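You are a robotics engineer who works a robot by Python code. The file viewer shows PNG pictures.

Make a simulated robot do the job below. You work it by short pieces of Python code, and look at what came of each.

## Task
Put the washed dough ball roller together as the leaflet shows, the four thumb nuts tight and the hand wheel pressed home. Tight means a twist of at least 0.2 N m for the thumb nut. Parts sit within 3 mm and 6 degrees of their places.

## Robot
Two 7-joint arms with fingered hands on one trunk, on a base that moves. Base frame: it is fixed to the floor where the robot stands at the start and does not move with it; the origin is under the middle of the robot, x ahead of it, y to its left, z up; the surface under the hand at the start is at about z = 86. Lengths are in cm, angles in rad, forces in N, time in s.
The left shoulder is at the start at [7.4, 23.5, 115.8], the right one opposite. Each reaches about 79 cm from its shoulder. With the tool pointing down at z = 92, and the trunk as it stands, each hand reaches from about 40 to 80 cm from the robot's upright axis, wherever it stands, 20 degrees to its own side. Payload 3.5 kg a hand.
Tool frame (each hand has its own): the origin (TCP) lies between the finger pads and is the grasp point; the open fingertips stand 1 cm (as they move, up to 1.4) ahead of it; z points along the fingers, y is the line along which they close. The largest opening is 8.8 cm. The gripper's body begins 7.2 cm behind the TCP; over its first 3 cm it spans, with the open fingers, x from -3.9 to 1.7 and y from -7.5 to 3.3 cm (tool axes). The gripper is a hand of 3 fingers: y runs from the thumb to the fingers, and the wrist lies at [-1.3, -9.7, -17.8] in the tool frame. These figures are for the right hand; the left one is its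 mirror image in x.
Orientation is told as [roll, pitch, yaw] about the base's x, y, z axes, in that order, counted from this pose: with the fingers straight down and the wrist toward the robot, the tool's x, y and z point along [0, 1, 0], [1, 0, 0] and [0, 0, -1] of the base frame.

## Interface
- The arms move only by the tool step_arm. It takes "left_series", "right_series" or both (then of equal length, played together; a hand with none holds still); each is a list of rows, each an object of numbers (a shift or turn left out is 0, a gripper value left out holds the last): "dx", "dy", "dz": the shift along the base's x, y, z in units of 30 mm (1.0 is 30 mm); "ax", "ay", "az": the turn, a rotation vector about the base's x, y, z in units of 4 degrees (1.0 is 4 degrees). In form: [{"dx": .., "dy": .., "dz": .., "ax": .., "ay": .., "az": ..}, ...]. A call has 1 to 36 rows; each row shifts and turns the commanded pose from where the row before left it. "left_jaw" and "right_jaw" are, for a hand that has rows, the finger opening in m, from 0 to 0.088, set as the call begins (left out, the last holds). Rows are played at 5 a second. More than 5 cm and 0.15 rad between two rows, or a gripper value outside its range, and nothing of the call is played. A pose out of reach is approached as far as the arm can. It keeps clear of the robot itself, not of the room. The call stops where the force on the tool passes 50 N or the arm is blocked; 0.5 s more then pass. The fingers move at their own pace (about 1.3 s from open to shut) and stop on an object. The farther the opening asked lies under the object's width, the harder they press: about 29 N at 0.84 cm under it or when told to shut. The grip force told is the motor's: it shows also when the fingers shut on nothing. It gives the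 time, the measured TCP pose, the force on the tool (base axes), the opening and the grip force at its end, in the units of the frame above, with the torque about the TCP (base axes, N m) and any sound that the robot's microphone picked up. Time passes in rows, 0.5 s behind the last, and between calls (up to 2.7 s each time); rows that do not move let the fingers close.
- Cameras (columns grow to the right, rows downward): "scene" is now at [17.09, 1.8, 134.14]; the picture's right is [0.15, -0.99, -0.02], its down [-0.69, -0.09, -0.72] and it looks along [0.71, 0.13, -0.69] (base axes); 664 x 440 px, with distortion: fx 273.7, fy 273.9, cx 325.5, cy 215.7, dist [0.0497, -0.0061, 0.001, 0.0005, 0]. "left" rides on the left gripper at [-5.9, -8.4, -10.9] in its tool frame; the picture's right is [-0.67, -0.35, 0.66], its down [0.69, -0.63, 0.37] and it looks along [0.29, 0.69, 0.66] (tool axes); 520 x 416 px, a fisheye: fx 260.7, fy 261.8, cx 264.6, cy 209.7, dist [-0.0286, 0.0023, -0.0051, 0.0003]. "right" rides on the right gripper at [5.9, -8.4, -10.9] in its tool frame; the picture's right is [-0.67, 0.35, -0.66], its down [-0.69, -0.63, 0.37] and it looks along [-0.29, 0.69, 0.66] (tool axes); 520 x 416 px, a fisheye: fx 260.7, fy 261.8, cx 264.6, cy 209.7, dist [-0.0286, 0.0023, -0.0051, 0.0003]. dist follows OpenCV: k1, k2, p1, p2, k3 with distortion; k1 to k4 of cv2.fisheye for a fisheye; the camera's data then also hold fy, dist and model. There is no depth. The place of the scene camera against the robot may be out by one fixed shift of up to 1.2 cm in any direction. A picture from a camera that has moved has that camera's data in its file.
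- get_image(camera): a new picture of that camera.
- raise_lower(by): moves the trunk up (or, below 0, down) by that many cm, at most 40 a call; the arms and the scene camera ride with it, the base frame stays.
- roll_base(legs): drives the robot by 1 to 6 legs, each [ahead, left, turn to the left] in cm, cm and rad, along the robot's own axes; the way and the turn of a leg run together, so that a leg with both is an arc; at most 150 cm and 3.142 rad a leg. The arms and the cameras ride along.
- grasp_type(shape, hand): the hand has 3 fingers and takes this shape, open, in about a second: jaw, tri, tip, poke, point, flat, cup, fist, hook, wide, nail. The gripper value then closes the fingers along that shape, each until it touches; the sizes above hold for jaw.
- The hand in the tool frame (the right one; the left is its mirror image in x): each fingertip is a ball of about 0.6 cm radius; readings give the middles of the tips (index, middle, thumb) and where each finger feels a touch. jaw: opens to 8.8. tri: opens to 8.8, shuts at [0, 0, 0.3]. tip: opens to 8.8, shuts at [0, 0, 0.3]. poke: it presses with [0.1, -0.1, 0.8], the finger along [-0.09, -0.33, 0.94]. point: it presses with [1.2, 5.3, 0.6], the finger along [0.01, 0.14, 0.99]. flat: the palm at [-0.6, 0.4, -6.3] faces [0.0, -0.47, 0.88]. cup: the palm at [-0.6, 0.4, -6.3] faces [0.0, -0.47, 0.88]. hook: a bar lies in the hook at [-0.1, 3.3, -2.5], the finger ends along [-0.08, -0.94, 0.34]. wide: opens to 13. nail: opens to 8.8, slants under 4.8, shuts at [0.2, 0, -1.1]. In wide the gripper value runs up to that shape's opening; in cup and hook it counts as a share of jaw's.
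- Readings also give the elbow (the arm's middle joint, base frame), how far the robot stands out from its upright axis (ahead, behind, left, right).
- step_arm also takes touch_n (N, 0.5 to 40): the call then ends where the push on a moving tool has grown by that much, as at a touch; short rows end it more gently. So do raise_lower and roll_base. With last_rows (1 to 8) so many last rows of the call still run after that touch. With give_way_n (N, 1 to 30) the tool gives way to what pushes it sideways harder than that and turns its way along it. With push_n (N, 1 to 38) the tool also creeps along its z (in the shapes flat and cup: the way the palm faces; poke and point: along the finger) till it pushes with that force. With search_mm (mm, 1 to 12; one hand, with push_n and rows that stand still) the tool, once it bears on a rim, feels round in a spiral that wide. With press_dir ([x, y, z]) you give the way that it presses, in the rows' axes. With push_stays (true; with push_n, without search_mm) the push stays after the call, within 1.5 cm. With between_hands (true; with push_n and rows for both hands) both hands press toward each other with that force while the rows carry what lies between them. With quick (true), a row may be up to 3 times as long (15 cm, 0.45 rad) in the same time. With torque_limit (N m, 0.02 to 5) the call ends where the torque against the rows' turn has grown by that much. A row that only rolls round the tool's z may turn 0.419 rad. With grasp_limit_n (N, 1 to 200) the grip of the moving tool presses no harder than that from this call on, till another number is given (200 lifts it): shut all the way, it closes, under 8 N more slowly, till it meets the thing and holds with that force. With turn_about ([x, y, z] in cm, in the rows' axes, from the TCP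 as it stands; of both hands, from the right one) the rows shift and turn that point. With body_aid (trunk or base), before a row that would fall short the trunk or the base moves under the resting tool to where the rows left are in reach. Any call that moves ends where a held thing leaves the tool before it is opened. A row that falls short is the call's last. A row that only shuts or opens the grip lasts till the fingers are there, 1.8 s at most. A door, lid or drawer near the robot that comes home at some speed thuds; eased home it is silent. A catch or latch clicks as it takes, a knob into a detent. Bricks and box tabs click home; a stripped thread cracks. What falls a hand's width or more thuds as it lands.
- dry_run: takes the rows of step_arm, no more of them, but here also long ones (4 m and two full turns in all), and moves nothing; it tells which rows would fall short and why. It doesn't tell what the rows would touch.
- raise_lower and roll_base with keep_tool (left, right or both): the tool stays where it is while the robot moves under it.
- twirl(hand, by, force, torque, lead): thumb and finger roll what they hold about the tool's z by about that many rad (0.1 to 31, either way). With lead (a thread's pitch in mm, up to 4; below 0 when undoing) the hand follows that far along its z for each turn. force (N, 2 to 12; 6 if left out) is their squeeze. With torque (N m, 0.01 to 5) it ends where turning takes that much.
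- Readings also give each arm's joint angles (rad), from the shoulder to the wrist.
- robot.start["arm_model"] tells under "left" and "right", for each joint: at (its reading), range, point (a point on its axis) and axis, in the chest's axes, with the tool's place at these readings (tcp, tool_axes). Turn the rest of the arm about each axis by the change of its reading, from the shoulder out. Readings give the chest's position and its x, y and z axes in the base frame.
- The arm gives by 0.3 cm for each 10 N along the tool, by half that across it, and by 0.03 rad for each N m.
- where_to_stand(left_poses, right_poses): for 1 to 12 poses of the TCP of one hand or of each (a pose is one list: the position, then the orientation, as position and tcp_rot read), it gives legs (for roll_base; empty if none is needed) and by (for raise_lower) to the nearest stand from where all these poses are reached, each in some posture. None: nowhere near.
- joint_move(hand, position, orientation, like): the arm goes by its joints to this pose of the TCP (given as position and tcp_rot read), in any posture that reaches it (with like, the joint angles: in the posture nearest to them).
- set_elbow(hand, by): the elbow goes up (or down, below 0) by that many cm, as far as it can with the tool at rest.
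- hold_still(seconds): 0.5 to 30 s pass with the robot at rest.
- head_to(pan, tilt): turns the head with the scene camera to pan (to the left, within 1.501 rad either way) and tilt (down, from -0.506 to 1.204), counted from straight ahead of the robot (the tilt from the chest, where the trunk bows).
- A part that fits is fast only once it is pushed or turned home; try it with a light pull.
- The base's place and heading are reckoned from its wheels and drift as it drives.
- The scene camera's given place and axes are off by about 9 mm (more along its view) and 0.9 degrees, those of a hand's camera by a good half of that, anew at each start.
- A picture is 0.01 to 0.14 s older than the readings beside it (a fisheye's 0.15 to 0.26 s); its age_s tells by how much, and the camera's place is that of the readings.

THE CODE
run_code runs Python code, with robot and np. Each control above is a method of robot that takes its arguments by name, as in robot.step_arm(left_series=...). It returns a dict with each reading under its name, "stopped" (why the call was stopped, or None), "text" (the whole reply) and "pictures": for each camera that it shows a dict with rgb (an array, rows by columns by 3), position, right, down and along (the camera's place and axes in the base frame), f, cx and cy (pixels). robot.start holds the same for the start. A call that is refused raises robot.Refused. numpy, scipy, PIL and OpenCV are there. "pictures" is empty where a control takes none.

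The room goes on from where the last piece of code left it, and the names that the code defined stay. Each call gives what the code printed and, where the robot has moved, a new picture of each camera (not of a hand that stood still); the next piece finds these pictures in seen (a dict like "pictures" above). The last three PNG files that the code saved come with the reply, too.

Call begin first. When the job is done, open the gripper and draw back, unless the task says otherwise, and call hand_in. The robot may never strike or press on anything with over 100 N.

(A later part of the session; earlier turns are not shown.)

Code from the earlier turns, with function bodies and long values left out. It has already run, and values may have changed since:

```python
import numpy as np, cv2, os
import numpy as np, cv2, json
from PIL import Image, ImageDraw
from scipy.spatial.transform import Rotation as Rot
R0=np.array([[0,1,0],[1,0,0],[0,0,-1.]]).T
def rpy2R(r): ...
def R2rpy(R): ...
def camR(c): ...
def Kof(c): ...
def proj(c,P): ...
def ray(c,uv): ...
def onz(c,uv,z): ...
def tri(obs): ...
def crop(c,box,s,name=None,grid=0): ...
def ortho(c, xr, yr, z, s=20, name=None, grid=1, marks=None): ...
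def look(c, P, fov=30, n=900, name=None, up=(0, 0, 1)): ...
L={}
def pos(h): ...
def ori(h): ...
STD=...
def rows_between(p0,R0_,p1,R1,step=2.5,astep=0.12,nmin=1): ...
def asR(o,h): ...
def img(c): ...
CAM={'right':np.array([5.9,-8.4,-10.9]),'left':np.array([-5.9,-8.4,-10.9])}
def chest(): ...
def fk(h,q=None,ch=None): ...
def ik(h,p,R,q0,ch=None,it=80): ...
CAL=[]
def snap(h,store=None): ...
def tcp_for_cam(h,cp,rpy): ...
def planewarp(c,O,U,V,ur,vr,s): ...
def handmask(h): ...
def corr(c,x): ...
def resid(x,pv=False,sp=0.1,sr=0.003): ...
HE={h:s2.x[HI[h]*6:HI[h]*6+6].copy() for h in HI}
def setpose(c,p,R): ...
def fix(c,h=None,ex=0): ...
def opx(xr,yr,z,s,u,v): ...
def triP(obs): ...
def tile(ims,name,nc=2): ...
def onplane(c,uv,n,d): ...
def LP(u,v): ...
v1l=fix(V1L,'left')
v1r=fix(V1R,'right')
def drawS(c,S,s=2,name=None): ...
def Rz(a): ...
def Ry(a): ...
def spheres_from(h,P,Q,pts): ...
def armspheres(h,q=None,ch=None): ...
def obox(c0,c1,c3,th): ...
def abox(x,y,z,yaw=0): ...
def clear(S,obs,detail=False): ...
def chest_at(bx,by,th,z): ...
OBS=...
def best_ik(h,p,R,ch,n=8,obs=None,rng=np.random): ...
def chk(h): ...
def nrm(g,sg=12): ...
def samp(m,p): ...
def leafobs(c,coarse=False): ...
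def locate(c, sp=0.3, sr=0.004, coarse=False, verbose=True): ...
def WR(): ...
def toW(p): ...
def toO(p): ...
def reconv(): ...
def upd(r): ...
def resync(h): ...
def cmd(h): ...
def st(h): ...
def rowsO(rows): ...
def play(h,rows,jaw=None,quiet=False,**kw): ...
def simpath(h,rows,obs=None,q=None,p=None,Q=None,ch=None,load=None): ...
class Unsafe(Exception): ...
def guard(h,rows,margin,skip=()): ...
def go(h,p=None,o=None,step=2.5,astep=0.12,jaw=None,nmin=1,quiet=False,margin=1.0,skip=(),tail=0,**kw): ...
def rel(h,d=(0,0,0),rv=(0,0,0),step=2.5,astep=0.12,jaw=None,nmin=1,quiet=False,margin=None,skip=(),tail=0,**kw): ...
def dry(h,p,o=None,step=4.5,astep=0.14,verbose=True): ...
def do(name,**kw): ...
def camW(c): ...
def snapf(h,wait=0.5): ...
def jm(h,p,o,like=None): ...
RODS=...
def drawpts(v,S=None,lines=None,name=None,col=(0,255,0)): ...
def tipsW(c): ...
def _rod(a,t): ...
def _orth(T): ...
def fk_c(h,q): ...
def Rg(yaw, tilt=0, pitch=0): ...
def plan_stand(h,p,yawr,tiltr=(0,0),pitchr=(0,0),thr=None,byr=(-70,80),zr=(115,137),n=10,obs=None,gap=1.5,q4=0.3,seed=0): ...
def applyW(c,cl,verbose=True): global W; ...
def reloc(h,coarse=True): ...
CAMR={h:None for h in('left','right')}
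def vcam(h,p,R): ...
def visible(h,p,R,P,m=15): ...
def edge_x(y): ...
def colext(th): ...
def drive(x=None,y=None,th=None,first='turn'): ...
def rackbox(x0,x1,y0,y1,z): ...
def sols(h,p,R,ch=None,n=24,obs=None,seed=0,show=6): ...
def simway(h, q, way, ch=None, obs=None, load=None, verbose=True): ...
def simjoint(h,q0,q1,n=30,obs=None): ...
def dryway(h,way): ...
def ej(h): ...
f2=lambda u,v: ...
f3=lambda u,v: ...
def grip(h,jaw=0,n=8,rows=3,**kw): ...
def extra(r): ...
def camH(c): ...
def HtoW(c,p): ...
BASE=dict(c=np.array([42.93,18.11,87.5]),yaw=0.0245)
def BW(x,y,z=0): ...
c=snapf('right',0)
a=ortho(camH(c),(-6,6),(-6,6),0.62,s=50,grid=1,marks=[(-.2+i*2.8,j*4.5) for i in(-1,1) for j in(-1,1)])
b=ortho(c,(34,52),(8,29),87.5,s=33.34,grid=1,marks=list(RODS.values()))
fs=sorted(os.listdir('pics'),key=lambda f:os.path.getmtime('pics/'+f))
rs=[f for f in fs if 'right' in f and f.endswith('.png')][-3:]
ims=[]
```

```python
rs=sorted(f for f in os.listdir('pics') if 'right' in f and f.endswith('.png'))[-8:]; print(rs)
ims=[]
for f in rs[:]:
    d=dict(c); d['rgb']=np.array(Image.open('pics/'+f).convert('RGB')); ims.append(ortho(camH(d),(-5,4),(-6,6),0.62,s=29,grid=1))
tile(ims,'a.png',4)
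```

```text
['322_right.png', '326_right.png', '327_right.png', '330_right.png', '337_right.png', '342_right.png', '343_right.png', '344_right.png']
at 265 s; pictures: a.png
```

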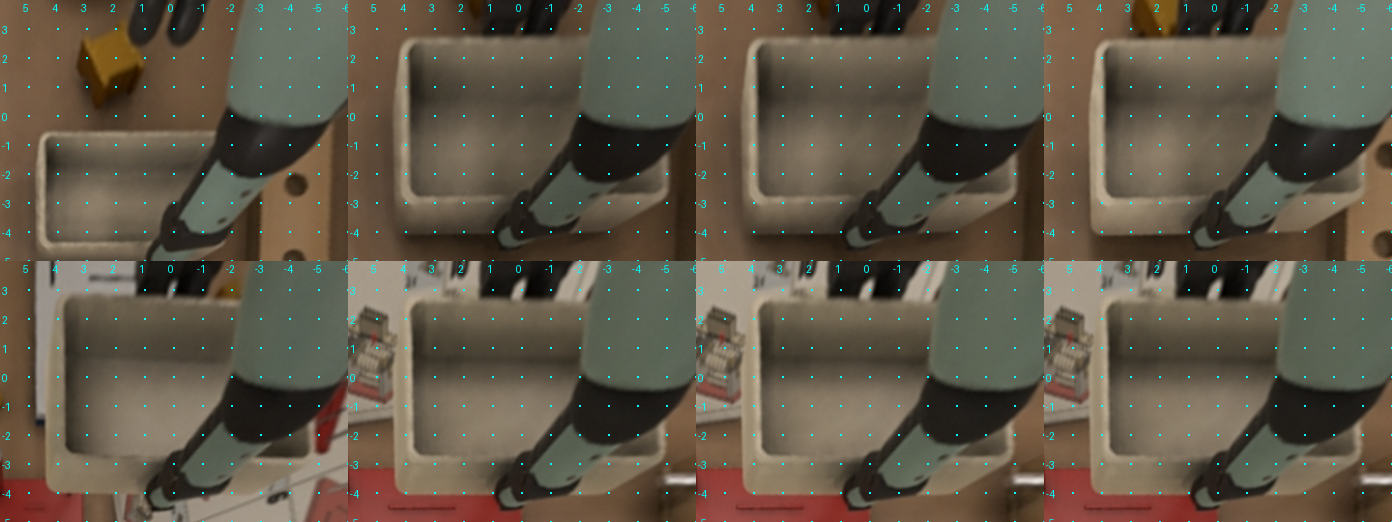

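```python
ims=[]
for d in [(0,0,0),(0,0,-1),(0,0,-1),(0.5,0,0),(-0.5,0,0),(0,0.5,0),(0,0,-1),(0,0,-1)]:
    rel('right',d,quiet=True); c=snapf('right'); print(L['right_fingertips'],L['right_touch'],L['right_gripper_width'],L['right_gripper_force'])
    ims.append(ortho(camH(c),(-5,4),(-6,6),0.62,s=29,grid=1))
tile(ims,'a.png',4)
```

```text
[[0.82, 3.0, 0.29], [-0.83, 3.03, 0.38], [0.02, -3.48, 0.17]] [[0.79, 2.66, 0.28], [-0.84, 2.64, 0.41], [0.0, -3.0, 0.2]] 4.99 8.0
[[0.72, 2.93, 0.38], [-0.83, 3.03, 0.38], [0.0, -3.42, 0.31]] [[0.81, 2.59, 0.41], [-0.78, 2.54, 0.45], [-0.06, -3.02, 0.3]] 5.09 7.9
[[0.72, 2.93, 0.38], [-0.83, 3.03, 0.38], [0.0, -3.42, 0.31]] [[0.79, 2.56, 0.48], [-0.86, 2.62, 0.46], [0.02, -3.01, 0.35]] 5.09 7.9
[[0.72, 2.93, 0.38], [-0.83, 3.03, 0.38], [0.0, -3.42, 0.31]] [[0.78, 2.57, 0.37], [-0.81, 2.6, 0.34], [-0.06, -3.05, 0.31]] 5.09 8.4
[[0.68, 2.93, 0.35], [-0.72, 2.9, 0.29], [0.0, -3.42, 0.31]] [[0.68, 2.59, 0.31], [-0.72, 2.65, 0.37], [0.04, -2.98, 0.35]] 5.14 7.6
[[0.68, 2.93, 0.35], [-0.66, 3.02, 0.38], [0.0, -3.42, 0.31]] [[0.66, 2.6, 0.26], [-0.75, 2.55, 0.4], [-0.02, -3.03, 0.28]] 5.16 7.6
[[0.68, 2.93, 0.35], [-0.66, 3.02, 0.38], [0.0, -3.42, 0.31]] [[0.7, 2.59, 0.37], [-0.67, 2.55, 0.41], [-0.03, -2.97, 0.33]] 5.16 8.1
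[[0.68, 2.93, 0.35], [-0.66, 3.02, 0.38], [0.0, -3.42, 0.31]] [[0.73, 2.64, 0.34], [-0.67, 2.59, 0.39], [0.1, -3.01, 0.32]] 5.16 7.9
at 274 s; pictures: scene, right, a.png
```

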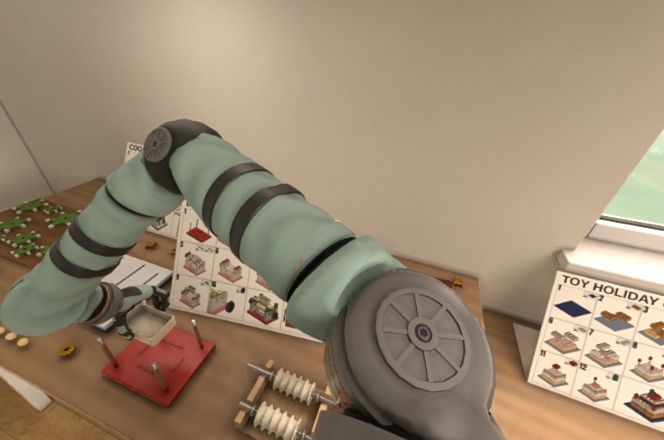

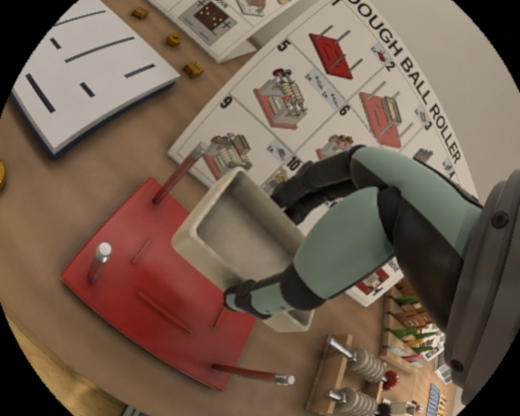

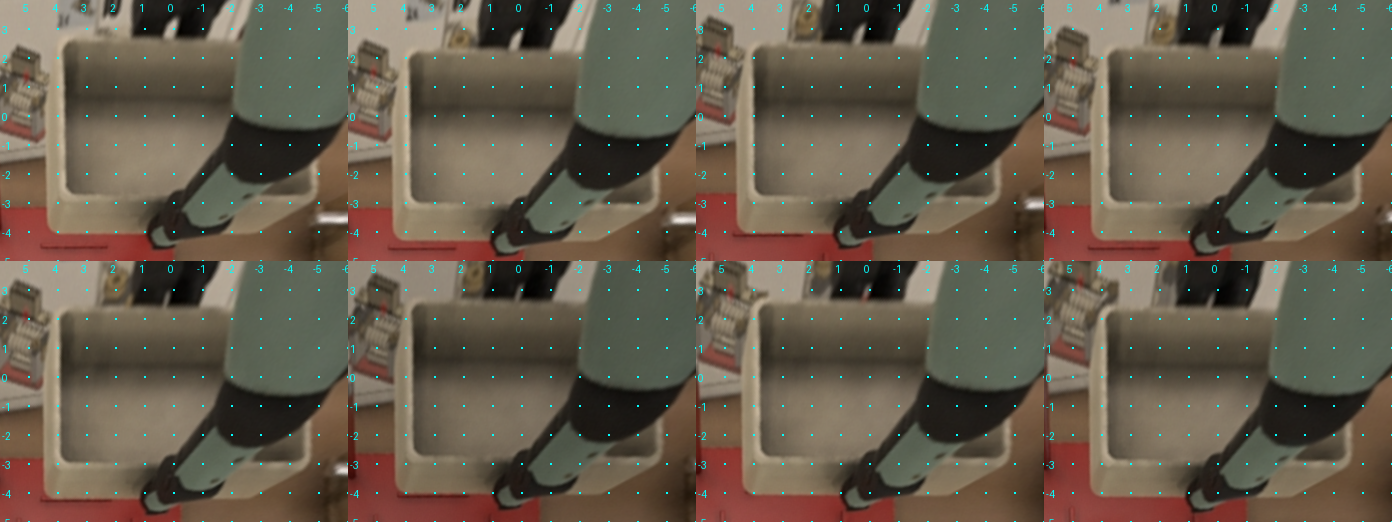

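```python
for h in ('right','left'):
    T=np.array([np.r_[c['R'].T@(c['position']-c['tcp']),Rot.from_matrix(c['R'].T@camR(c)).as_rotvec()] for c in CAL if c['hand']==h])
    print(h); print(np.round(T,3).tolist())
for i in range(5):
    rel('right',(0,0,-.3 if i%2 else .3),quiet=True); p0=pos('right'); a=img('right'); do('hold_still',seconds=0.5); p1=pos('right'); b=img('right'); do('hold_still',seconds=0.5); p2=pos('right'); b2=img('right')
    print(p0,p1,p2,'|',toW(a['position'])-ori('right')@CAM['right'],toW(b['position'])-ori('right')@CAM['right'],toW(b2['position'])-ori('right')@CAM['right'])
```

```text
right
[[5.874, -8.503, -10.837, -0.726, 0.817, 2.283], [6.054, -8.421, -10.889, -0.724, 0.816, 2.283], [5.655, -8.627, -10.828, -0.727, 0.818, 2.283], [5.882, -8.501, -10.892, -0.726, 0.82, 2.283], [5.749, -8.52, -10.865, -0.726, 0.819, 2.286], [5.876, -8.571, -10.913, -0.724, 0.818, 2.281], [6.033, -8.582, -10.855, -0.725, 0.818, 2.284], [5.81, -8.46, -10.891, -0.723, 0.818, 2.281], [5.979, -8.649, -10.96, -0.73, 0.817, 2.28]]
left
[[-5.852, -8.329, -10.991, -0.724, -0.818, -2.284], [-5.762, -8.23, -10.956, -0.728, -0.819, -2.283], [-5.853, -8.434, -10.896, -0.726, -0.817, -2.283], [-5.919, -8.327, -10.768, -0.728, -0.816, -2.284], [-5.945, -8.155, -10.769, -0.727, -0.815, -2.283], [-6.063, -8.339, -10.729, -0.725, -0.818, -2.283], [-5.8, -8.538, -10.724, -0.728, -0.816, -2.281], [-5.648, -8.412, -10.962, -0.725, -0.815, -2.284], [-5.836, -8.264, -10.925, -0.728, -0.817, -2.281]]
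[43.54 18.4  99.36] [43.55 18.42 99.35] [43.55 18.41 99.35] | [43.36 18.51 99.54] [43.37 18.53 99.53] [43.36 18.52 99.54]
[43.55 18.52 99.12] [43.54 18.51 99.12] [43.55 18.51 99.11] | [43.37 18.47 99.08] [43.36 18.46 99.08] [43.36 18.46 99.08]
[43.45 18.46 99.27] [43.48 18.49 99.29] [43.48 18.49 99.29] | [43.39 18.39 99.39] [43.44 18.41 99.41] [43.44 18.42 99.41]
[43.53 18.5  99.08] [43.52 18.49 99.08] [43.52 18.49 99.07] | [43.43 18.52 99.08] [43.43 18.5  99.09] [43.43 18.51 99.08]
[43.64 18.5  99.39] [43.61 18.51 99.41] [43.59 18.51 99.43] | [43.5  18.26 99.43] [43.47 18.27 99.44] [43.45 18.27 99.46]
at 281 s; pictures: scene, right
```

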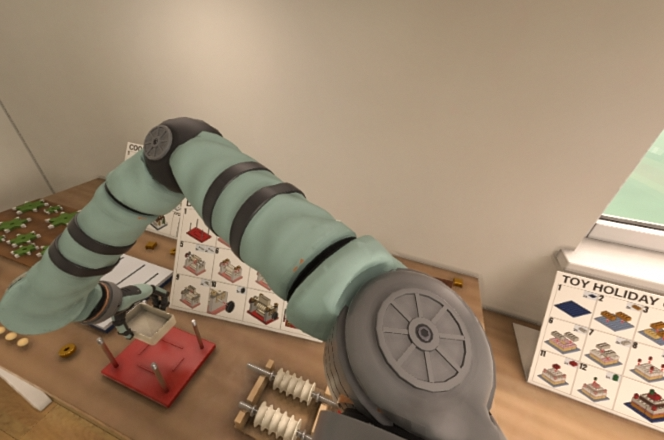

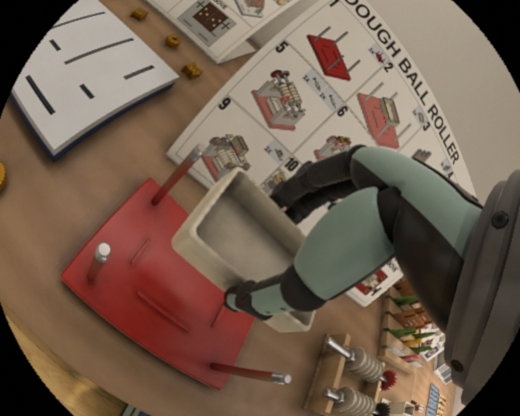

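```python
cum=np.zeros(3); T=[]
for d in [(0,0,0),(.1,0,0),(0,-.1,0),(0,0,.1),(-.3,0,0),(0,-.3,0),(0,0,.3),(-2,0,0),(2,0,0),(0,0,3),(0,0,-3),(0,-2,0),(0,2,0)]:
    rel('right',d,quiet=True); cum+=d; c=snapf('right'); cl=locate(c,verbose=False,sp=1,sr=0.02)
    t,Q,_=CAMR['right']; Rt=camR(cl)@Q.T; pt=cl['position']-Rt@t
    T.append(np.r_[pt-cum,R2rpy(Rt)*10,pos('right')-cum]); print(cum,T[-1],cl['n'],round(cl['rms'],2))
print(np.std(T,0).round(3).tolist())
```

```text
[0. 0. 0.] [43.64 18.45 99.26 -0.01 -0.01  0.19 43.61 18.56 99.34] 118 0.1
[0.1 0.  0. ] [43.58 18.48 99.28 -0.01 -0.01  0.19 43.56 18.58 99.37] 117 0.1
[ 0.1 -0.1  0. ] [43.58 18.48 99.21 -0.01 -0.01  0.19 43.52 18.44 99.33] 119 0.11
[ 0.1 -0.1  0.1] [43.55 18.5  99.32 -0.01 -0.01  0.19 43.32 18.47 99.55] 115 0.09
[-0.2 -0.1  0.1] [43.56 18.5  99.35 -0.01 -0.01  0.19 43.56 18.47 99.45] 119 0.1
[-0.2 -0.4  0.1] [43.63 18.53 99.28 -0.01 -0.01  0.19 43.59 18.56 99.35] 120 0.13
[-0.2 -0.4  0.4] [43.59 18.49 99.24 -0.01 -0.01  0.19 43.45 18.55 99.29] 121 0.11
[-2.2 -0.4  0.4] [43.67 18.49 99.28 -0.02  0.    0.19 43.59 18.59 99.4 ] 117 0.09
[-0.2 -0.4  0.4] [43.51 18.46 99.27 -0.01 -0.01  0.19 43.39 18.37 99.37] 120 0.11
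[-0.2 -0.4  3.4] [43.49 18.42 99.26 -0.02 -0.01  0.19 43.34 18.39 99.6 ] 111 0.11
[-0.2 -0.4  0.4] [43.48 18.48 99.25 -0.01 -0.01  0.2  43.33 18.4  99.37] 120 0.11
[-0.2 -2.4  0.4] [43.48 18.57 99.29 -0.02  0.    0.19 43.5  18.46 99.34] 123 0.09
[-0.2 -0.4  0.4] [43.41 18.45 99.27 -0.01 -0.01  0.19 43.21 18.56 99.49] 119 0.11
[0.071, 0.034, 0.033, 0.002, 0.004, 0.002, 0.124, 0.073, 0.089]
at 296 s; pictures: scene, right
```

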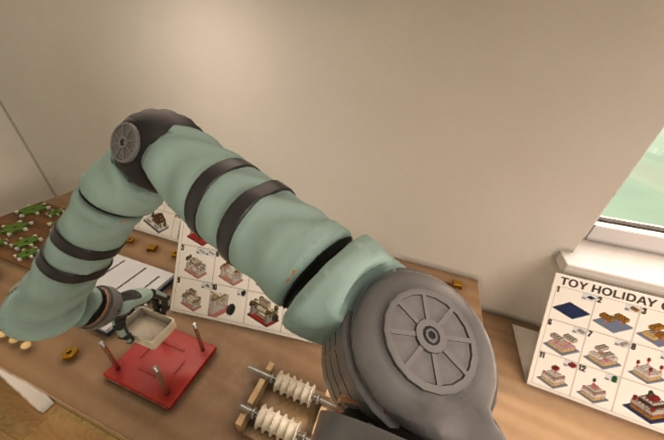

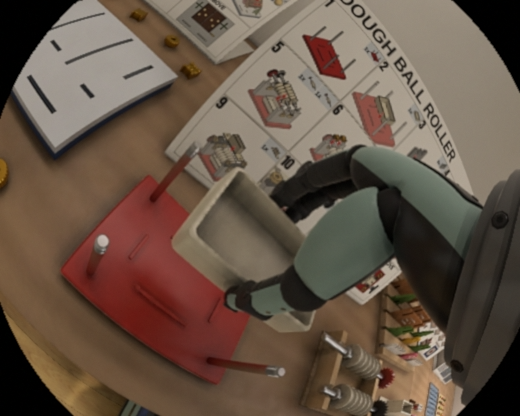

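```python
NOM={h:(np.array([5.87*s,-8.43,-10.87]),Rot.from_rotvec([-0.726,0.8175*s,2.283*s]).as_matrix()) for h,s in(('right',1),('left',-1))}
def setHE():
    for h in NOM:
        t,Q=NOM[h]; CAMR[h]=(t+Q@HE[h][:3],Q@Rot.from_rotvec(HE[h][3:]).as_matrix(),CAMR[h][2])
setHE()
def snapf(h,wait=0.5):
    if wait: do('hold_still',seconds=wait)
    c=camW(img(h)); c['hand']=h
    if h=='scene': return fix(c)
    t,Q=NOM[h]; Rr=ori(h); Rc=camR(c)@Q.T; Rm=Rot.from_rotvec(Rot.from_matrix(Rc@Rr.T).as_rotvec()/2).as_matrix()@Rr
    p=(pos(h)+c['position']-Rm@t)/2; pc=cmd(h)[0]
    if np.linalg.norm(pc-p)<0.2 and np.linalg.norm(L.get(h+'_mean force',L[h+'_ft_force']))<1.5: p=(p+pc)/2
    d=vcam(h,p,Rm); d['rgb']=c['rgb']; d['tcp']=p; d['R']=Rm; d['tips']=np.array(L[h+'_fingertips']); d['raw']=c; d['cmd']=cmd(h); d['q']=list(L[h+'_joint angles'])
    return d
def loc(c,verbose=True,**kw):
    cl=locate(c,verbose=verbose,**kw)
    if cl is None: return c
    t,Q,_=CAMR[c['hand']]; cl['R']=camR(cl)@Q.T; cl['tcp']=cl['position']-cl['R']@t; return cl
def goto_vis(h,c,p,R,**kw):
    # move so that the tool as located in picture c gets to p,R (no move since c)
    return rel(h,np.array(p)-c['tcp'],Rot.from_matrix(R@c['R'].T).as_rotvec(),**kw)
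c=loc(snapf('right'))
ortho(camH(c),(-5,4),(-6,6),0.7,s=70,grid=1,name='a.png');
```

```text
locate n 121 rms 0.13 dp [ 0.05  0.03 -0.09] dr(deg) [-0.08  0.05  0.03]
at 297 s; pictures: scene, a.png
```

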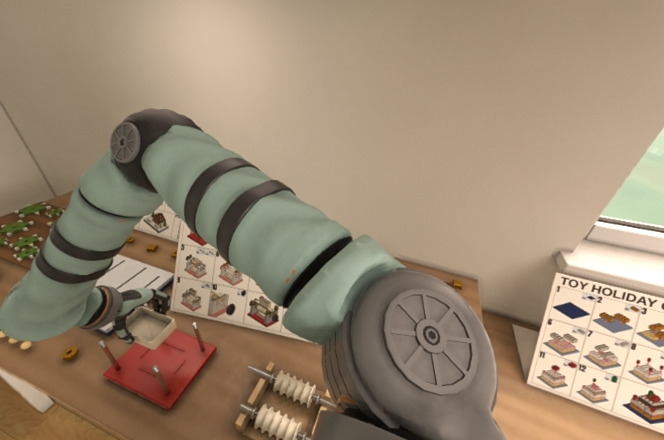

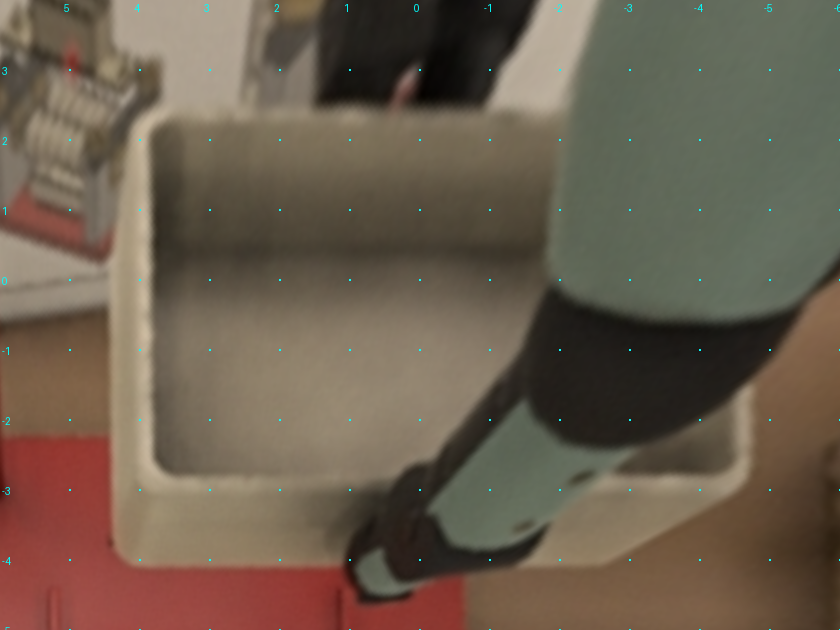

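```python
goto_vis('right',c,(43.12,18.5,90.2),Rg(BASE['yaw']),step=1.0,margin=1.5); ej('right')
c=loc(snapf('right')); print(c['tcp'],R2rpy(c['R']))
ribs=[[BW(x,y,.15) for x,y in l] for l in ([(3.12,3),(3.12,-3)],[(-3.12,3),(-3.12,-3)],[(1.5,4.82),(-1.5,4.82)],[(1.5,-4.82),(-1.5,-4.82)])]
tray=[[HtoW(c,(-.2+i*2.8,-.38+j*4.5,z)) for i,j in((1,1),(1,-1),(-1,-1),(-1,1),(1,1))] for z in(.62,-1.74)]
drawpts(look(c,(42,19,88.5),fov=65,n=1000),lines=ribs+tray,name='a.png');
```

```text
right p [43.38 18.41 90.22] rpy [0.003, 0.0, 0.017] F [0.3, -0.7, -0.9] T [-0.01, -0.01, -0.03] w 5.05 gf 7.7 cl (3.2, 'NR', 21)
   q [1.625, 0.602, -2.356, 1.311, 1.983, -1.319, 2.983] elbow [ 43.41   0.9  130.57]
locate n 126 rms 0.10 dp [-0.08  0.09  0.04] dr(deg) [-0.05  0.12  0.07]
[43.2  18.5  90.22] [0.   0.   0.02]
at 299 s; pictures: scene, right, a.png
```

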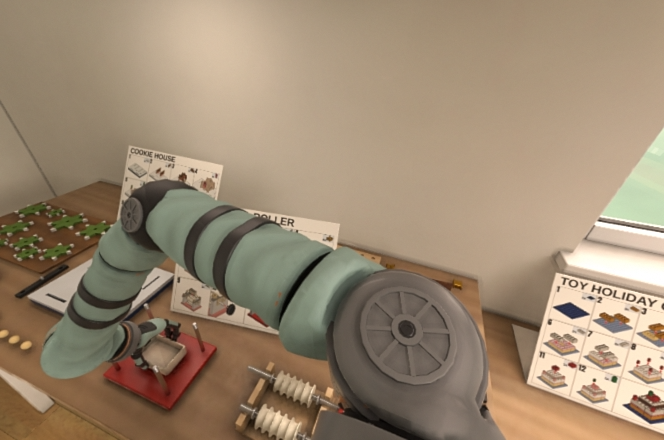

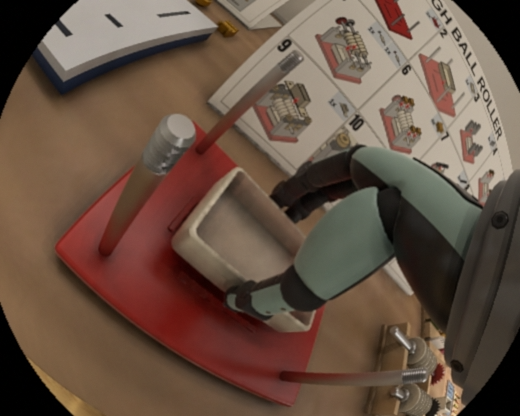

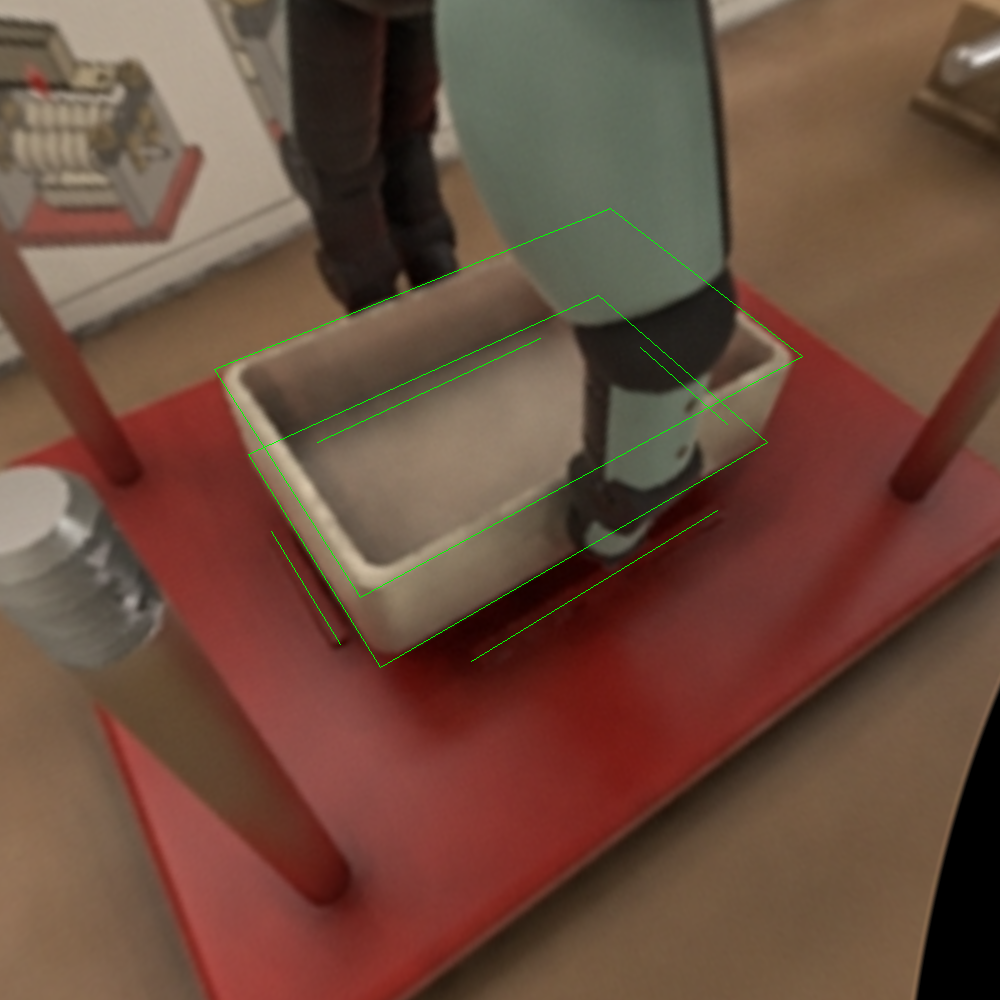

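```python
rel('right',(-0.07,0,0),quiet=True)
rel('right',(0,0,-1.5),step=0.08,touch_n=1.8)
c=loc(snapf('right')); print(c['tcp'],R2rpy(c['R']),L['right_mean force'])
drawpts(look(c,(42,19,88.5),fov=65,n=1000),lines=ribs,name='a.png');
```

```text
>> stopped in row 12 (right hand): the force on the tool changed by as much as was asked; the commanded pose now lies on the row's line, as far along as the tool got
right p [43.2  18.41 89.42] rpy [0.005, 0.002, 0.017] F [0.0, -0.8, 1.0] T [0.0, 0.02, 0.02] w 5.31 gf 8.0 cl (2.7, 'NR', 21)
locate n 123 rms 0.11 dp [0.   0.08 0.03] dr(deg) [0.   0.13 0.06]
[43.18 18.52 89.44] [0.   0.   0.02] [-0.05, 0.23, 0.2]
at 303 s; pictures: scene, right, a.png
```

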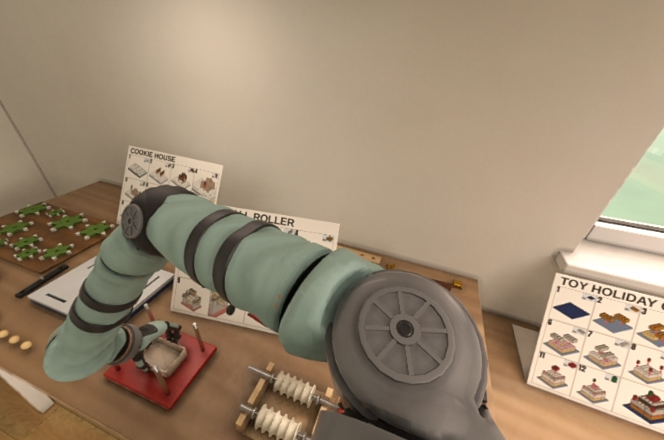

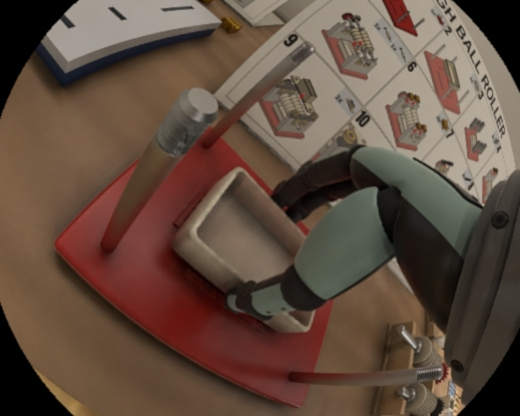

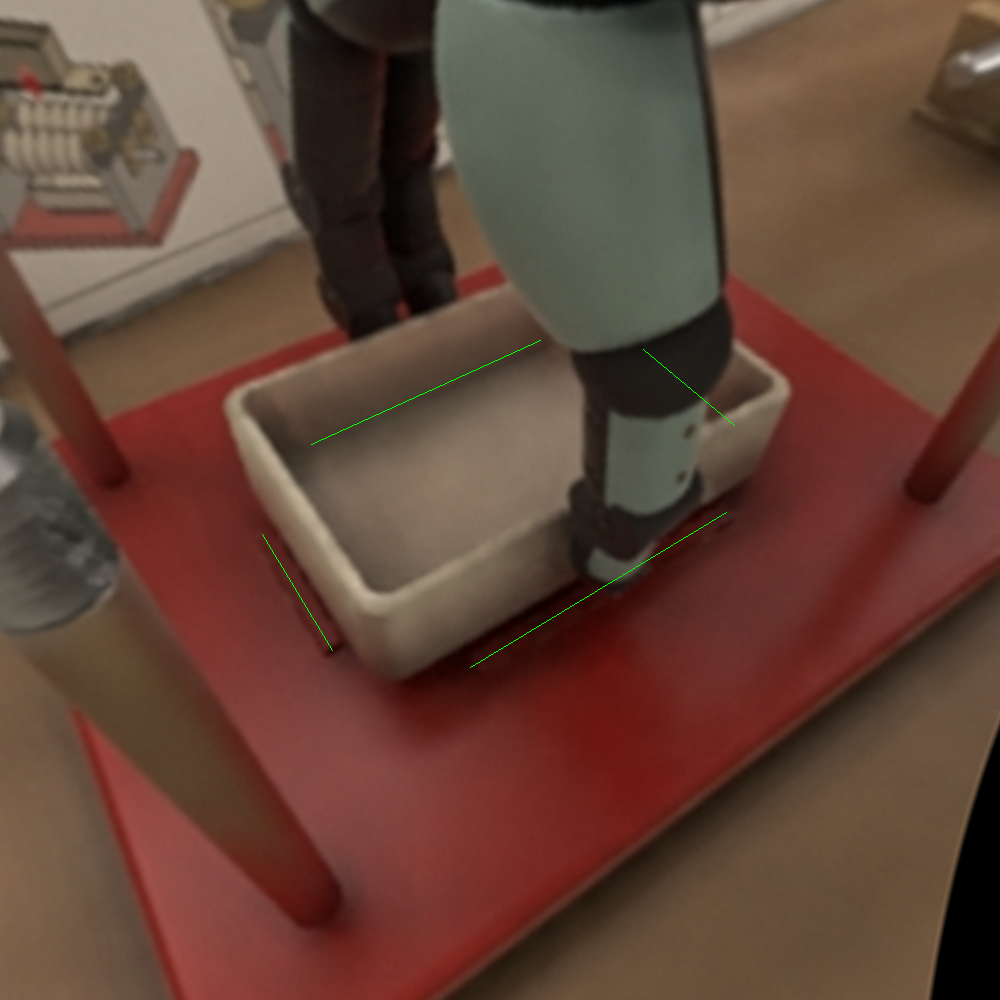

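```python
cc=dict(c); cc['rgb']=(255*(c['rgb']/255.)**0.6).astype(np.uint8)
a=ortho(cc,(37,48),(11,25),87.5,s=50,grid=1); b=ortho(cc,(37,48),(11,25),90.05,s=50,grid=1,marks=[BW(i*2.8,j*4.5) for i in(-1,1) for j in(-1,1)])
tile([a,b],'a.png')
```

```text
at 303 s; pictures: a.png
```

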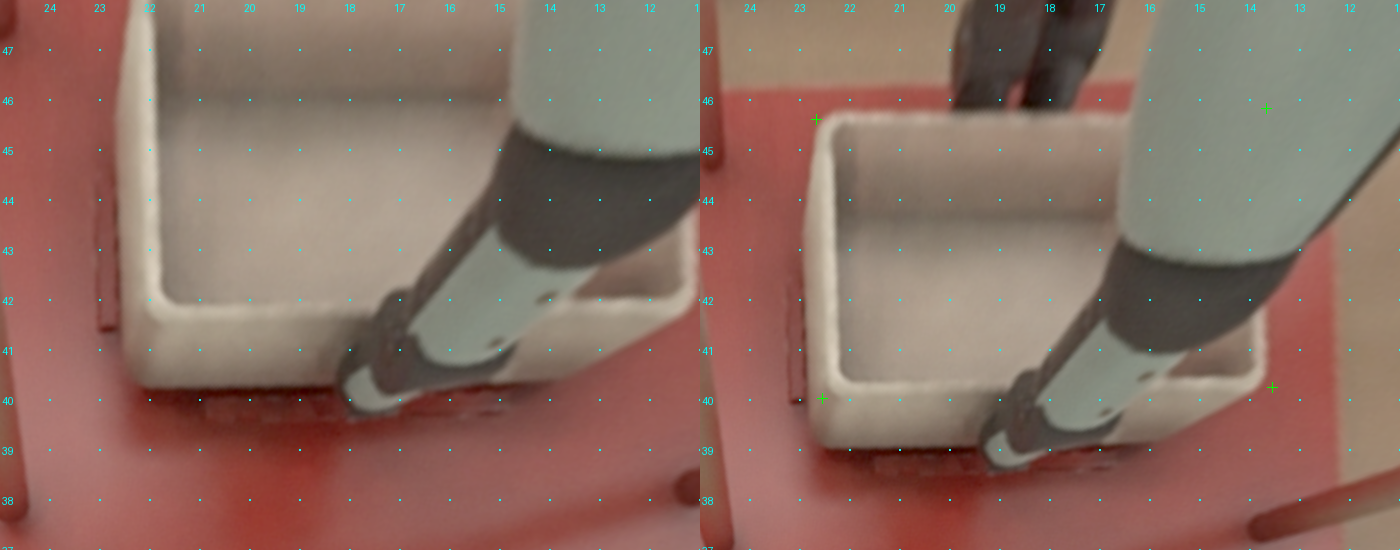

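```python
rel('right',(0,0,-0.2),step=0.05,tail=3); c=loc(snapf('right')); print(c['tcp'],L['right_mean force'])
rel('right',jaw=7.2,nmin=5)
rel('right',(0,0,4),step=1.0); c=loc(snapf('right'))
cc=dict(c); cc['rgb']=(255*(c['rgb']/255.)**0.6).astype(np.uint8)
a=ortho(cc,(37,48),(11,25),87.5,s=50,grid=1); b=ortho(cc,(37,48),(11,25),89.9,s=50,grid=1,marks=[BW(i*2.8,j*4.5) for i in(-1,1) for j in(-1,1)])
tile([a,b],'a.png')
rel('right',(0,0,12),margin=1)
```

```text
right p [43.42 18.46 89.25] rpy [0.003, 0.002, 0.017] F [-0.89, 0.27, 0.56] T [-0.03, 0.04, -0.03] w 5.09 gf 8.1 cl (2.5, 'NR', 21)
locate n 120 rms 0.11 dp [-0.05  0.05 -0.  ] dr(deg) [-0.03  0.15  0.06]
[43.22 18.46 89.27] [-0.31, -0.11, -0.16]
right p [43.44 18.46 89.25] rpy [0.005, 0.002, 0.017] F [-0.1, -0.15, -0.11] T [0.03, -0.01, 0.02] w 7.33 gf 0.1 cl (2.5, 'NR', 21)
right p [43.4  18.42 93.26] rpy [0.005, 0.002, 0.019] F [0.3, 0.2, 0.6] T [-0.02, -0.02, -0.01] w 7.33 gf 0.0 cl (4.6, 'FL', 27)
locate n 132 rms 0.09 dp [-0.09  0.14  0.02] dr(deg) [-0.09  0.11  0.09]
right p [ 43.53  18.52 105.14] rpy [0.005, 0.002, 0.017] F [0.7, -0.3, 0.0] T [0.01, -0.04, -0.01] w 7.33 gf 0.0 cl (11.6, 'FL', 27)
at 311 s; pictures: scene, right, a.png
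```

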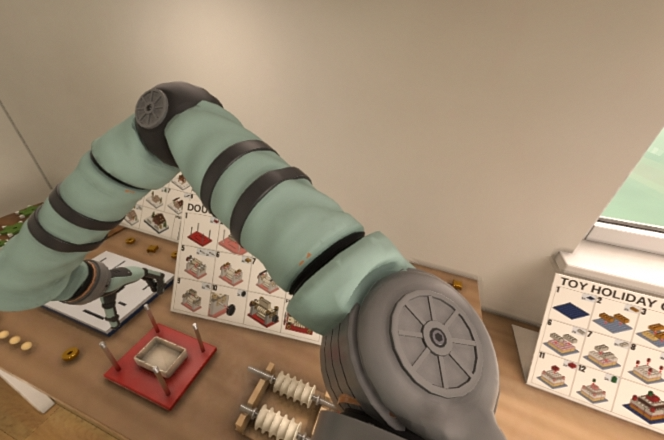

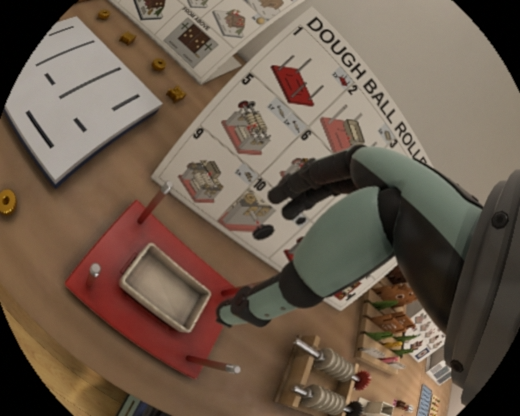

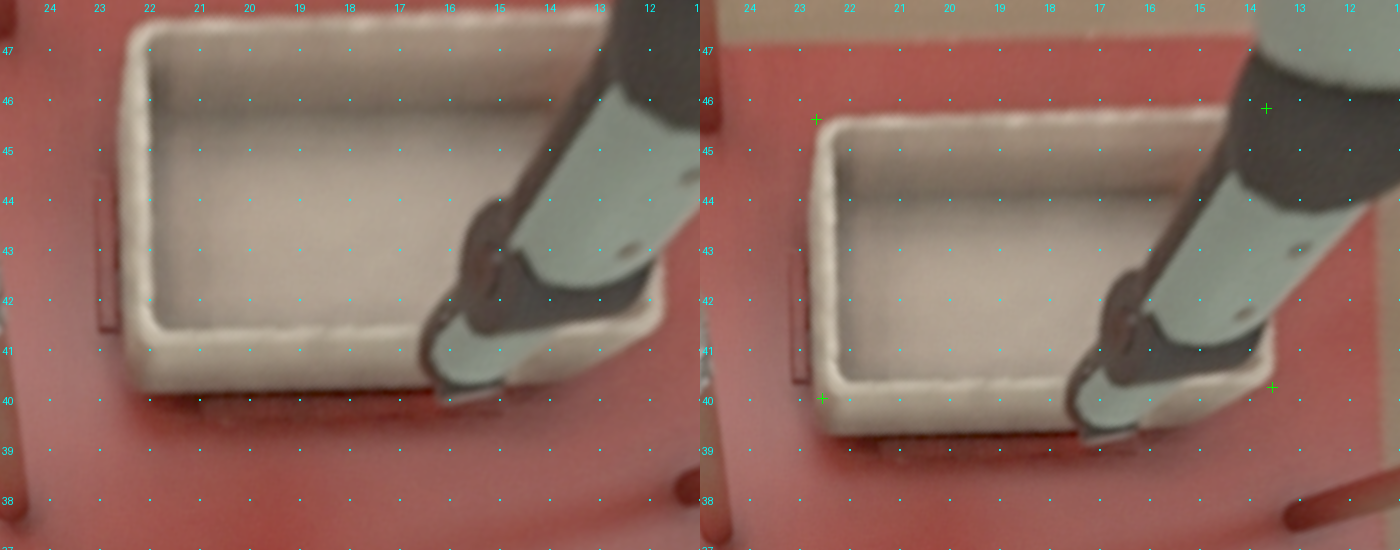

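```python
go('right',(43,16,110),Rg(0.8),quiet=True); go('right',(45,12,118),Rg(1.59))
a=locate(v1l); b=locate(v1r)
fa=lambda u,v: opx((72,104),(-45,40),87,16,u,v); fb=lambda u,v: opx((60,104),(-55,35),87,15,u,v)
for n,pa,pb in [('L far',(348,59),(173,51)),('L near',(352,234),(178,217)),('R far',(461,55),(280,48)),('R near',(465,231),(284,214))]:
    print(n,triP([(a,fa(*pa)),(b,fb(*pb))]))
O2={k:v for k,v in OBS.items() if k!='frames'}
print('frame R'); o=plan_stand('right',np.array([90.5,13.6,93.5]),(1.59,1.59),(-.4,.4),(-.2,.2),thr=(1.5,1.65),obs=O2,n=6,gap=1.9)
print('frame L'); o=plan_stand('right',np.array([90.5,19.6,93.5]),(1.59,1.59),(-.4,.4),(-.2,.2),thr=(1.5,1.65),obs=O2,n=6,gap=1.9)
print('frame L, left hand'); o=plan_stand('left',np.array([90.5,19.6,93.5]),(-1.55,-1.55),(-.4,.4),(-.2,.2),thr=(-1.65,-1.5),obs=O2,n=6,gap=1.9)
print('frame R, left hand'); o=plan_stand('left',np.array([90.5,13.6,93.5]),(-1.55,-1.55),(-.4,.4),(-.2,.2),thr=(-1.65,-1.5),obs=O2,n=6,gap=1.9)
```

```text
right p [ 44.83  11.82 117.9 ] rpy [0.002, -0.002, 1.594] F [-0.1, 0.3, -0.4] T [0.01, -0.02, -0.02] w 7.33 gf 0.0 cl (21.9, 'strut', 27)
locate n 122 rms 0.23 dp [0.03 0.1  0.07] dr(deg) [-0.02 -0.01 -0.07]
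locate n 187 rms 0.11 dp [-0.17  0.09 -0.04] dr(deg) [-0.05  0.04 -0.06]
L far (array([95.36, 19.36, 94.43]), [array([0.1, 0.1]), array([ 0.1, -0.1])])
L near (array([85.79, 19.13, 94.33]), [array([0.1, 0.1]), array([ 0.1, -0.1])])
R far (array([95.54, 13.16, 94.45]), [array([0.2, 0.2]), array([ 0.2, -0.2])])
R near (array([85.91, 12.93, 94.44]), [array([0.1, 0.1]), array([ 0.1, -0.1])])
frame R
   (6.4, 'wall', 21) q [ 0.03  1.67 -1.7   0.91  0.66  0.93  0.62] by 6.1 th 1.59 z 131.3 yaw 1.59 tilt -0.17 pitch -0.16
   (6.4, 'strut', 25) q [ 0.03  1.67 -1.7   0.91  0.66  0.93  0.62] by 6.1 th 1.59 z 131.3 yaw 1.59 tilt -0.17 pitch -0.16
   (3.0, 'leaf', 12) q [ 0.17  1.06  2.45  0.3  -0.04 -1.49 -1.44] by 4.5 th 1.59 z 137.0 yaw 1.59 tilt -0.08 pitch -0.20
frame L
   (6.8, 'wall', 21) q [ 0.03  1.67 -1.71  0.95  0.75  0.87  0.54] by 12.3 th 1.59 z 132.0 yaw 1.59 tilt -0.22 pitch -0.16
   (6.8, 'wall', 21) q [ 0.03  1.67 -1.71  0.95  0.75  0.87  0.54] by 12.3 th 1.59 z 132.0 yaw 1.59 tilt -0.22 pitch -0.16
   (3.3, 'leaf', 12) q [0.15 1.06 2.45 0.3  2.26 1.49 0.82] by 11.4 th 1.59 z 137.0 yaw 1.59 tilt -0.09 pitch -0.20
frame L, left hand
   (7.0, 'leaf2', 19) q [ 0.63  1.47 -2.32  0.82  0.9   0.67  0.73] by 35.8 th -1.57 z 134.9 yaw -1.55 tilt 0.29 pitch -0.20
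   (7.0, 'leaf2', 19) q [ 1.01  1.86 -2.44  1.15 -2.25 -0.65 -2.08] by 27.7 th -1.50 z 125.2 yaw -1.55 tilt 0.29 pitch -0.20
   (7.0, 'leaf', 14) q [ 0.17  1.81 -1.58  1.07  0.48  0.59  0.92] by 35.1 th -1.61 z 126.8 yaw -1.55 tilt 0.29 pitch -0.20
frame R, left hand
   (7.0, 'leaf', 13) q [-0.03  1.66 -1.43  0.95  0.64  0.8   0.62] by 23.9 th -1.55 z 131.0 yaw -1.55 tilt 0.23 pitch -0.05
   (7.0, 'leaf', 13) q [ 0.36  1.67 -1.85  0.94 -2.11 -0.79 -2.05] by 23.5 th -1.51 z 130.6 yaw -1.55 tilt 0.23 pitch -0.11
   (7.0, 'wall', 21) q [-0.02  1.67 -1.44  0.95  0.65  0.8   0.62] by 24.0 th -1.55 z 131.0 yaw -1.55 tilt 0.23 pitch -0.05
at 315 s; pictures: scene, right
```

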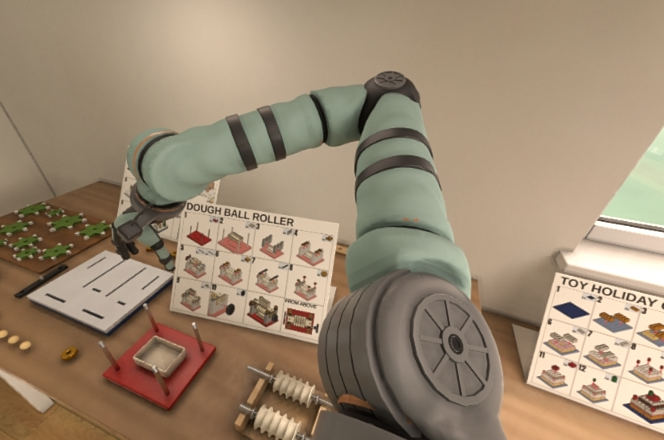

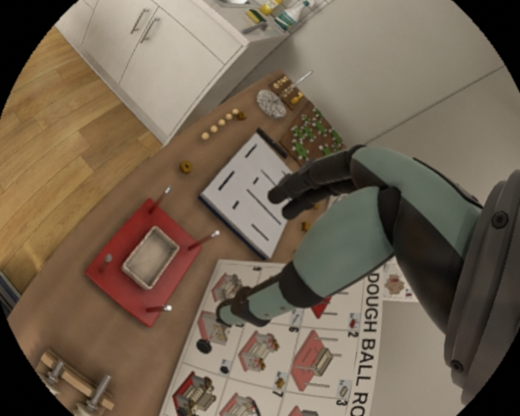

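```python
for nm,p in (('frame R',[90.7,13.05,91.4]),('frame L',[90.6,19.25,91.4])):
    print(nm); o=plan_stand('right',np.array(p),(1.594,1.594),thr=(1.594,1.594),obs=O2,n=8,gap=1.9)
    print(' tilt'); o=plan_stand('right',np.array(p),(1.594,1.594),(-.2,-.2),thr=(1.594,1.594),obs=O2,n=8,gap=1.9)
print('N4'); o=plan_stand('right',np.array([87.1,28.8,87.1]),(-2,2),(-.3,.3),thr=(1.3,1.7),obs=O2,n=8,gap=1.9)
print('B4'); o=plan_stand('right',np.array([94.5,26.5,87.1]),(-2,2),(-.3,.3),thr=(1.3,1.7),obs=O2,n=8,gap=1.9)
print('wheel'); o=plan_stand('right',np.array([84.65,4.25,88.7]),(0,3),(-.4,.4),thr=(1.3,1.7),obs=O2,n=10,gap=1.9)
```

```text
frame R
   (1.9, 'leaf', 11) q [-0.    1.67 -1.57  0.7   0.43  1.33  0.78] by -0.3 th 1.59 z 123.1 yaw 1.59 tilt 0.00 pitch 0.00
   (1.9, 'leaf', 11) q [-0.    1.67 -1.57  0.7   0.43  1.33  0.78] by -0.3 th 1.59 z 123.1 yaw 1.59 tilt 0.00 pitch 0.00
   (-1.6, 'leaf', 11) q [0.19 1.14 2.45 0.3  2.28 1.74 0.77] by -0.0 th 1.59 z 128.9 yaw 1.59 tilt 0.00 pitch 0.00
 tilt
   (3.4, 'leaf', 13) q [ 0.02  1.67 -1.67  0.91  0.78  1.04  0.47] by 2.0 th 1.59 z 127.9 yaw 1.59 tilt -0.20 pitch 0.00
   (3.4, 'leaf', 13) q [ 0.02  1.67 -1.67  0.91  0.78  1.04  0.47] by 2.0 th 1.59 z 127.9 yaw 1.59 tilt -0.20 pitch 0.00
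   (3.4, 'leaf', 13) q [ 0.02  1.67 -1.67  0.91  0.78  1.04  0.47] by 2.0 th 1.59 z 127.9 yaw 1.59 tilt -0.20 pitch 0.00
frame L
   (2.2, 'leaf', 11) q [ 0.    1.67 -1.59  0.69  0.44  1.34  0.77] by 6.2 th 1.59 z 123.0 yaw 1.59 tilt 0.00 pitch 0.00
   (2.2, 'leaf', 11) q [ 0.    1.67 -1.59  0.69  0.44  1.34  0.77] by 6.2 th 1.59 z 123.0 yaw 1.59 tilt 0.00 pitch 0.00
   (-1.3, 'leaf', 10) q [0.24 1.15 2.45 0.3  2.25 1.72 0.8 ] by 4.4 th 1.59 z 128.7 yaw 1.59 tilt 0.00 pitch 0.00
 tilt
   (4.0, 'leaf', 13) q [ 0.03  1.67 -1.7   0.91  0.8   1.05  0.46] by 8.6 th 1.59 z 127.8 yaw 1.59 tilt -0.20 pitch 0.00
   (4.0, 'leaf', 13) q [ 0.03  1.67 -1.7   0.91  0.8   1.05  0.46] by 8.6 th 1.59 z 127.8 yaw 1.59 tilt -0.20 pitch 0.00
   (4.0, 'leaf', 13) q [ 0.03  1.67 -1.7   0.91  0.8   1.05  0.46] by 8.6 th 1.59 z 127.8 yaw 1.59 tilt -0.20 pitch 0.00
N4
   (3.8, 'leaf2', 25) q [-0.41  1.59 -2.17  1.22 -0.69 -1.24 -1.62] by 50.4 th 1.63 z 115.0 yaw 0.33 tilt -0.24 pitch 0.00
   (2.2, 'leaf', 12) q [ 0.03  1.67 -1.72  1.06 -1.67 -0.95 -2.04] by 19.0 th 1.59 z 126.5 yaw 1.34 tilt -0.04 pitch 0.00
   (2.2, 'leaf', 12) q [ 0.04  1.67 -1.72  1.06  0.96  0.95  0.6 ] by 19.0 th 1.59 z 126.5 yaw 1.34 tilt -0.04 pitch 0.00
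B4
   (1.9, 'leaf2', 19) q [ 0.37  1.59 -2.43  1.08  1.04  0.04 -2.85] by 29.4 th 1.67 z 125.1 yaw -0.92 tilt 0.30 pitch 0.00
   (1.9, 'leaf2', 19) q [-0.35  0.87  2.28  0.33  2.63  0.65 -2.66] by 50.0 th 1.59 z 130.7 yaw -0.92 tilt 0.30 pitch 0.00
   (1.8, 'leaf', 12) q [ 0.03  1.67 -1.7   0.95  1.16  0.68  0.81] by 18.3 th 1.59 z 124.3 yaw 1.03 tilt -0.19 pitch 0.00
wheel
   (0.9, 'leaf', 14) q [ 0.03  1.67 -1.68  0.99  0.58  1.21  0.38] by -6.3 th 1.59 z 127.0 yaw 1.80 tilt -0.04 pitch 0.00
   (0.9, 'leaf', 14) q [ 0.04  1.67 -1.7   0.99  0.59  1.21  0.38] by -6.3 th 1.59 z 127.0 yaw 1.80 tilt -0.04 pitch 0.00
   (0.9, 'leaf', 14) q [ 0.03  1.67 -1.68  0.99  0.58  1.21  0.38] by -6.3 th 1.59 z 126.9 yaw 1.80 tilt -0.04 pitch 0.00
at 315 s; pictures: none, as the robot has not moved
```

```python
ch=chest_at(edge_x(3)-1.9-colext(1.594),3,1.594,128); print(ch[0])
RF=Rg(1.594,-0.25)
q,e=ik('right',np.array([90.7,13.05,91.6]),RF,[0.02,1.67,-1.67,0.91,0.78,1.04,0.47],ch); print(q,e,clear(armspheres('right',q,ch),O2))
FRAME=[(x,0,z,1.0) for x in(-5.5,0,5.5) for z in(-2,4.5)]
way=[((90.7,13.05,91.6),RF),((90.7,13.05,104),RF),((88,13,122),RF),((75,13,124),RF),((62,22,122),RF),((52,35,116),RF),((43,44,110),RF),((43,47,98),RF)]
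qs=simway('right',q,way,ch,O2)
```

```text
[ 12.63   0.8  128.  ]
[-0.02  1.69 -1.65  0.98  0.88  1.    0.36] 3.232573581378297e-05 (3.6, 'leaf', 14)
   [ 90.7   13.05 104.  ] (4.8, 'leaf', 14) err 0.0 q [-0.02  2.03 -1.66  1.21  0.76  1.08  0.45]
   [ 88  13 122] (6.5, 'leaf', 25) err 0.0 q [-0.08  2.44 -1.66  1.33  0.55  1.35  0.61]
   [ 75  13 124] (11.5, 'wall', 21) err 0.285 q [-1.12  2.54 -1.6   1.7   0.51  2.67 -0.52]
   [ 62  22 122] (7.1, 'leaf', 28) err 0.638 q [-1.12  2.54 -1.39  2.15  0.34  2.83 -1.13]
   [ 52  35 116] (13.3, 'strut', 28) err 0.708 q [-1.12  2.54 -1.03  2.48  0.51  2.83 -1.54]
   [ 43  44 110] (14.7, 'strut', 28) err 0.898 q [-1.12  2.54 -0.89  2.48  0.49  2.83 -1.57]
   [43 47 98] (12.5, 'NL', 25) err 0.934 q [-1.12  2.54 -0.96  2.48  0.56  2.83 -1.56]
at 315 s; pictures: none, as the robot has not moved
```

```python
drive(-4,-33); drive(-4,3)
do('raise_lower',by=6); st('right')
do('head_to',pan=-1.3,tilt=0.65); reloc('scene')
pT=np.array([68,12,127.]); 
q,e=ik('right',pT,RF,[-0.08,2.3,-1.66,1.33,0.55,1.35,0.61]); print(q,e)
simjoint('right',L['right_joint angles'],q)
```

```text
base [ -3.54 -33.31   1.6 ] gap 18.8 None
base [-3.85  3.98  1.6 ] gap 18.3 None
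right p [ 26.84  48.63 123.74] rpy [0.002, 0.002, 1.596] F [0.4, 0.3, 0.2] T [-0.01, 0.02, -0.02] w 7.33 gf 0.0 cl (33.1, 'leaf', 7)
reloc scene n 46 rms 0.33 [ 0.06 -0.48  0.03] [-0.05 -0.01 -0.09]
W [0.0408, -0.4767, 0.0146] base [-3.79  3.49  1.59]
[-0.21  2.54 -1.66  1.54  0.68  1.37  0.44] 0.0008739786570558598
  joint path (3.6, 'leaf', 27) min [ 27.16  12.   109.46] max [ 68.28  48.17 127.  ]
at 322 s; pictures: scene, right, left
```

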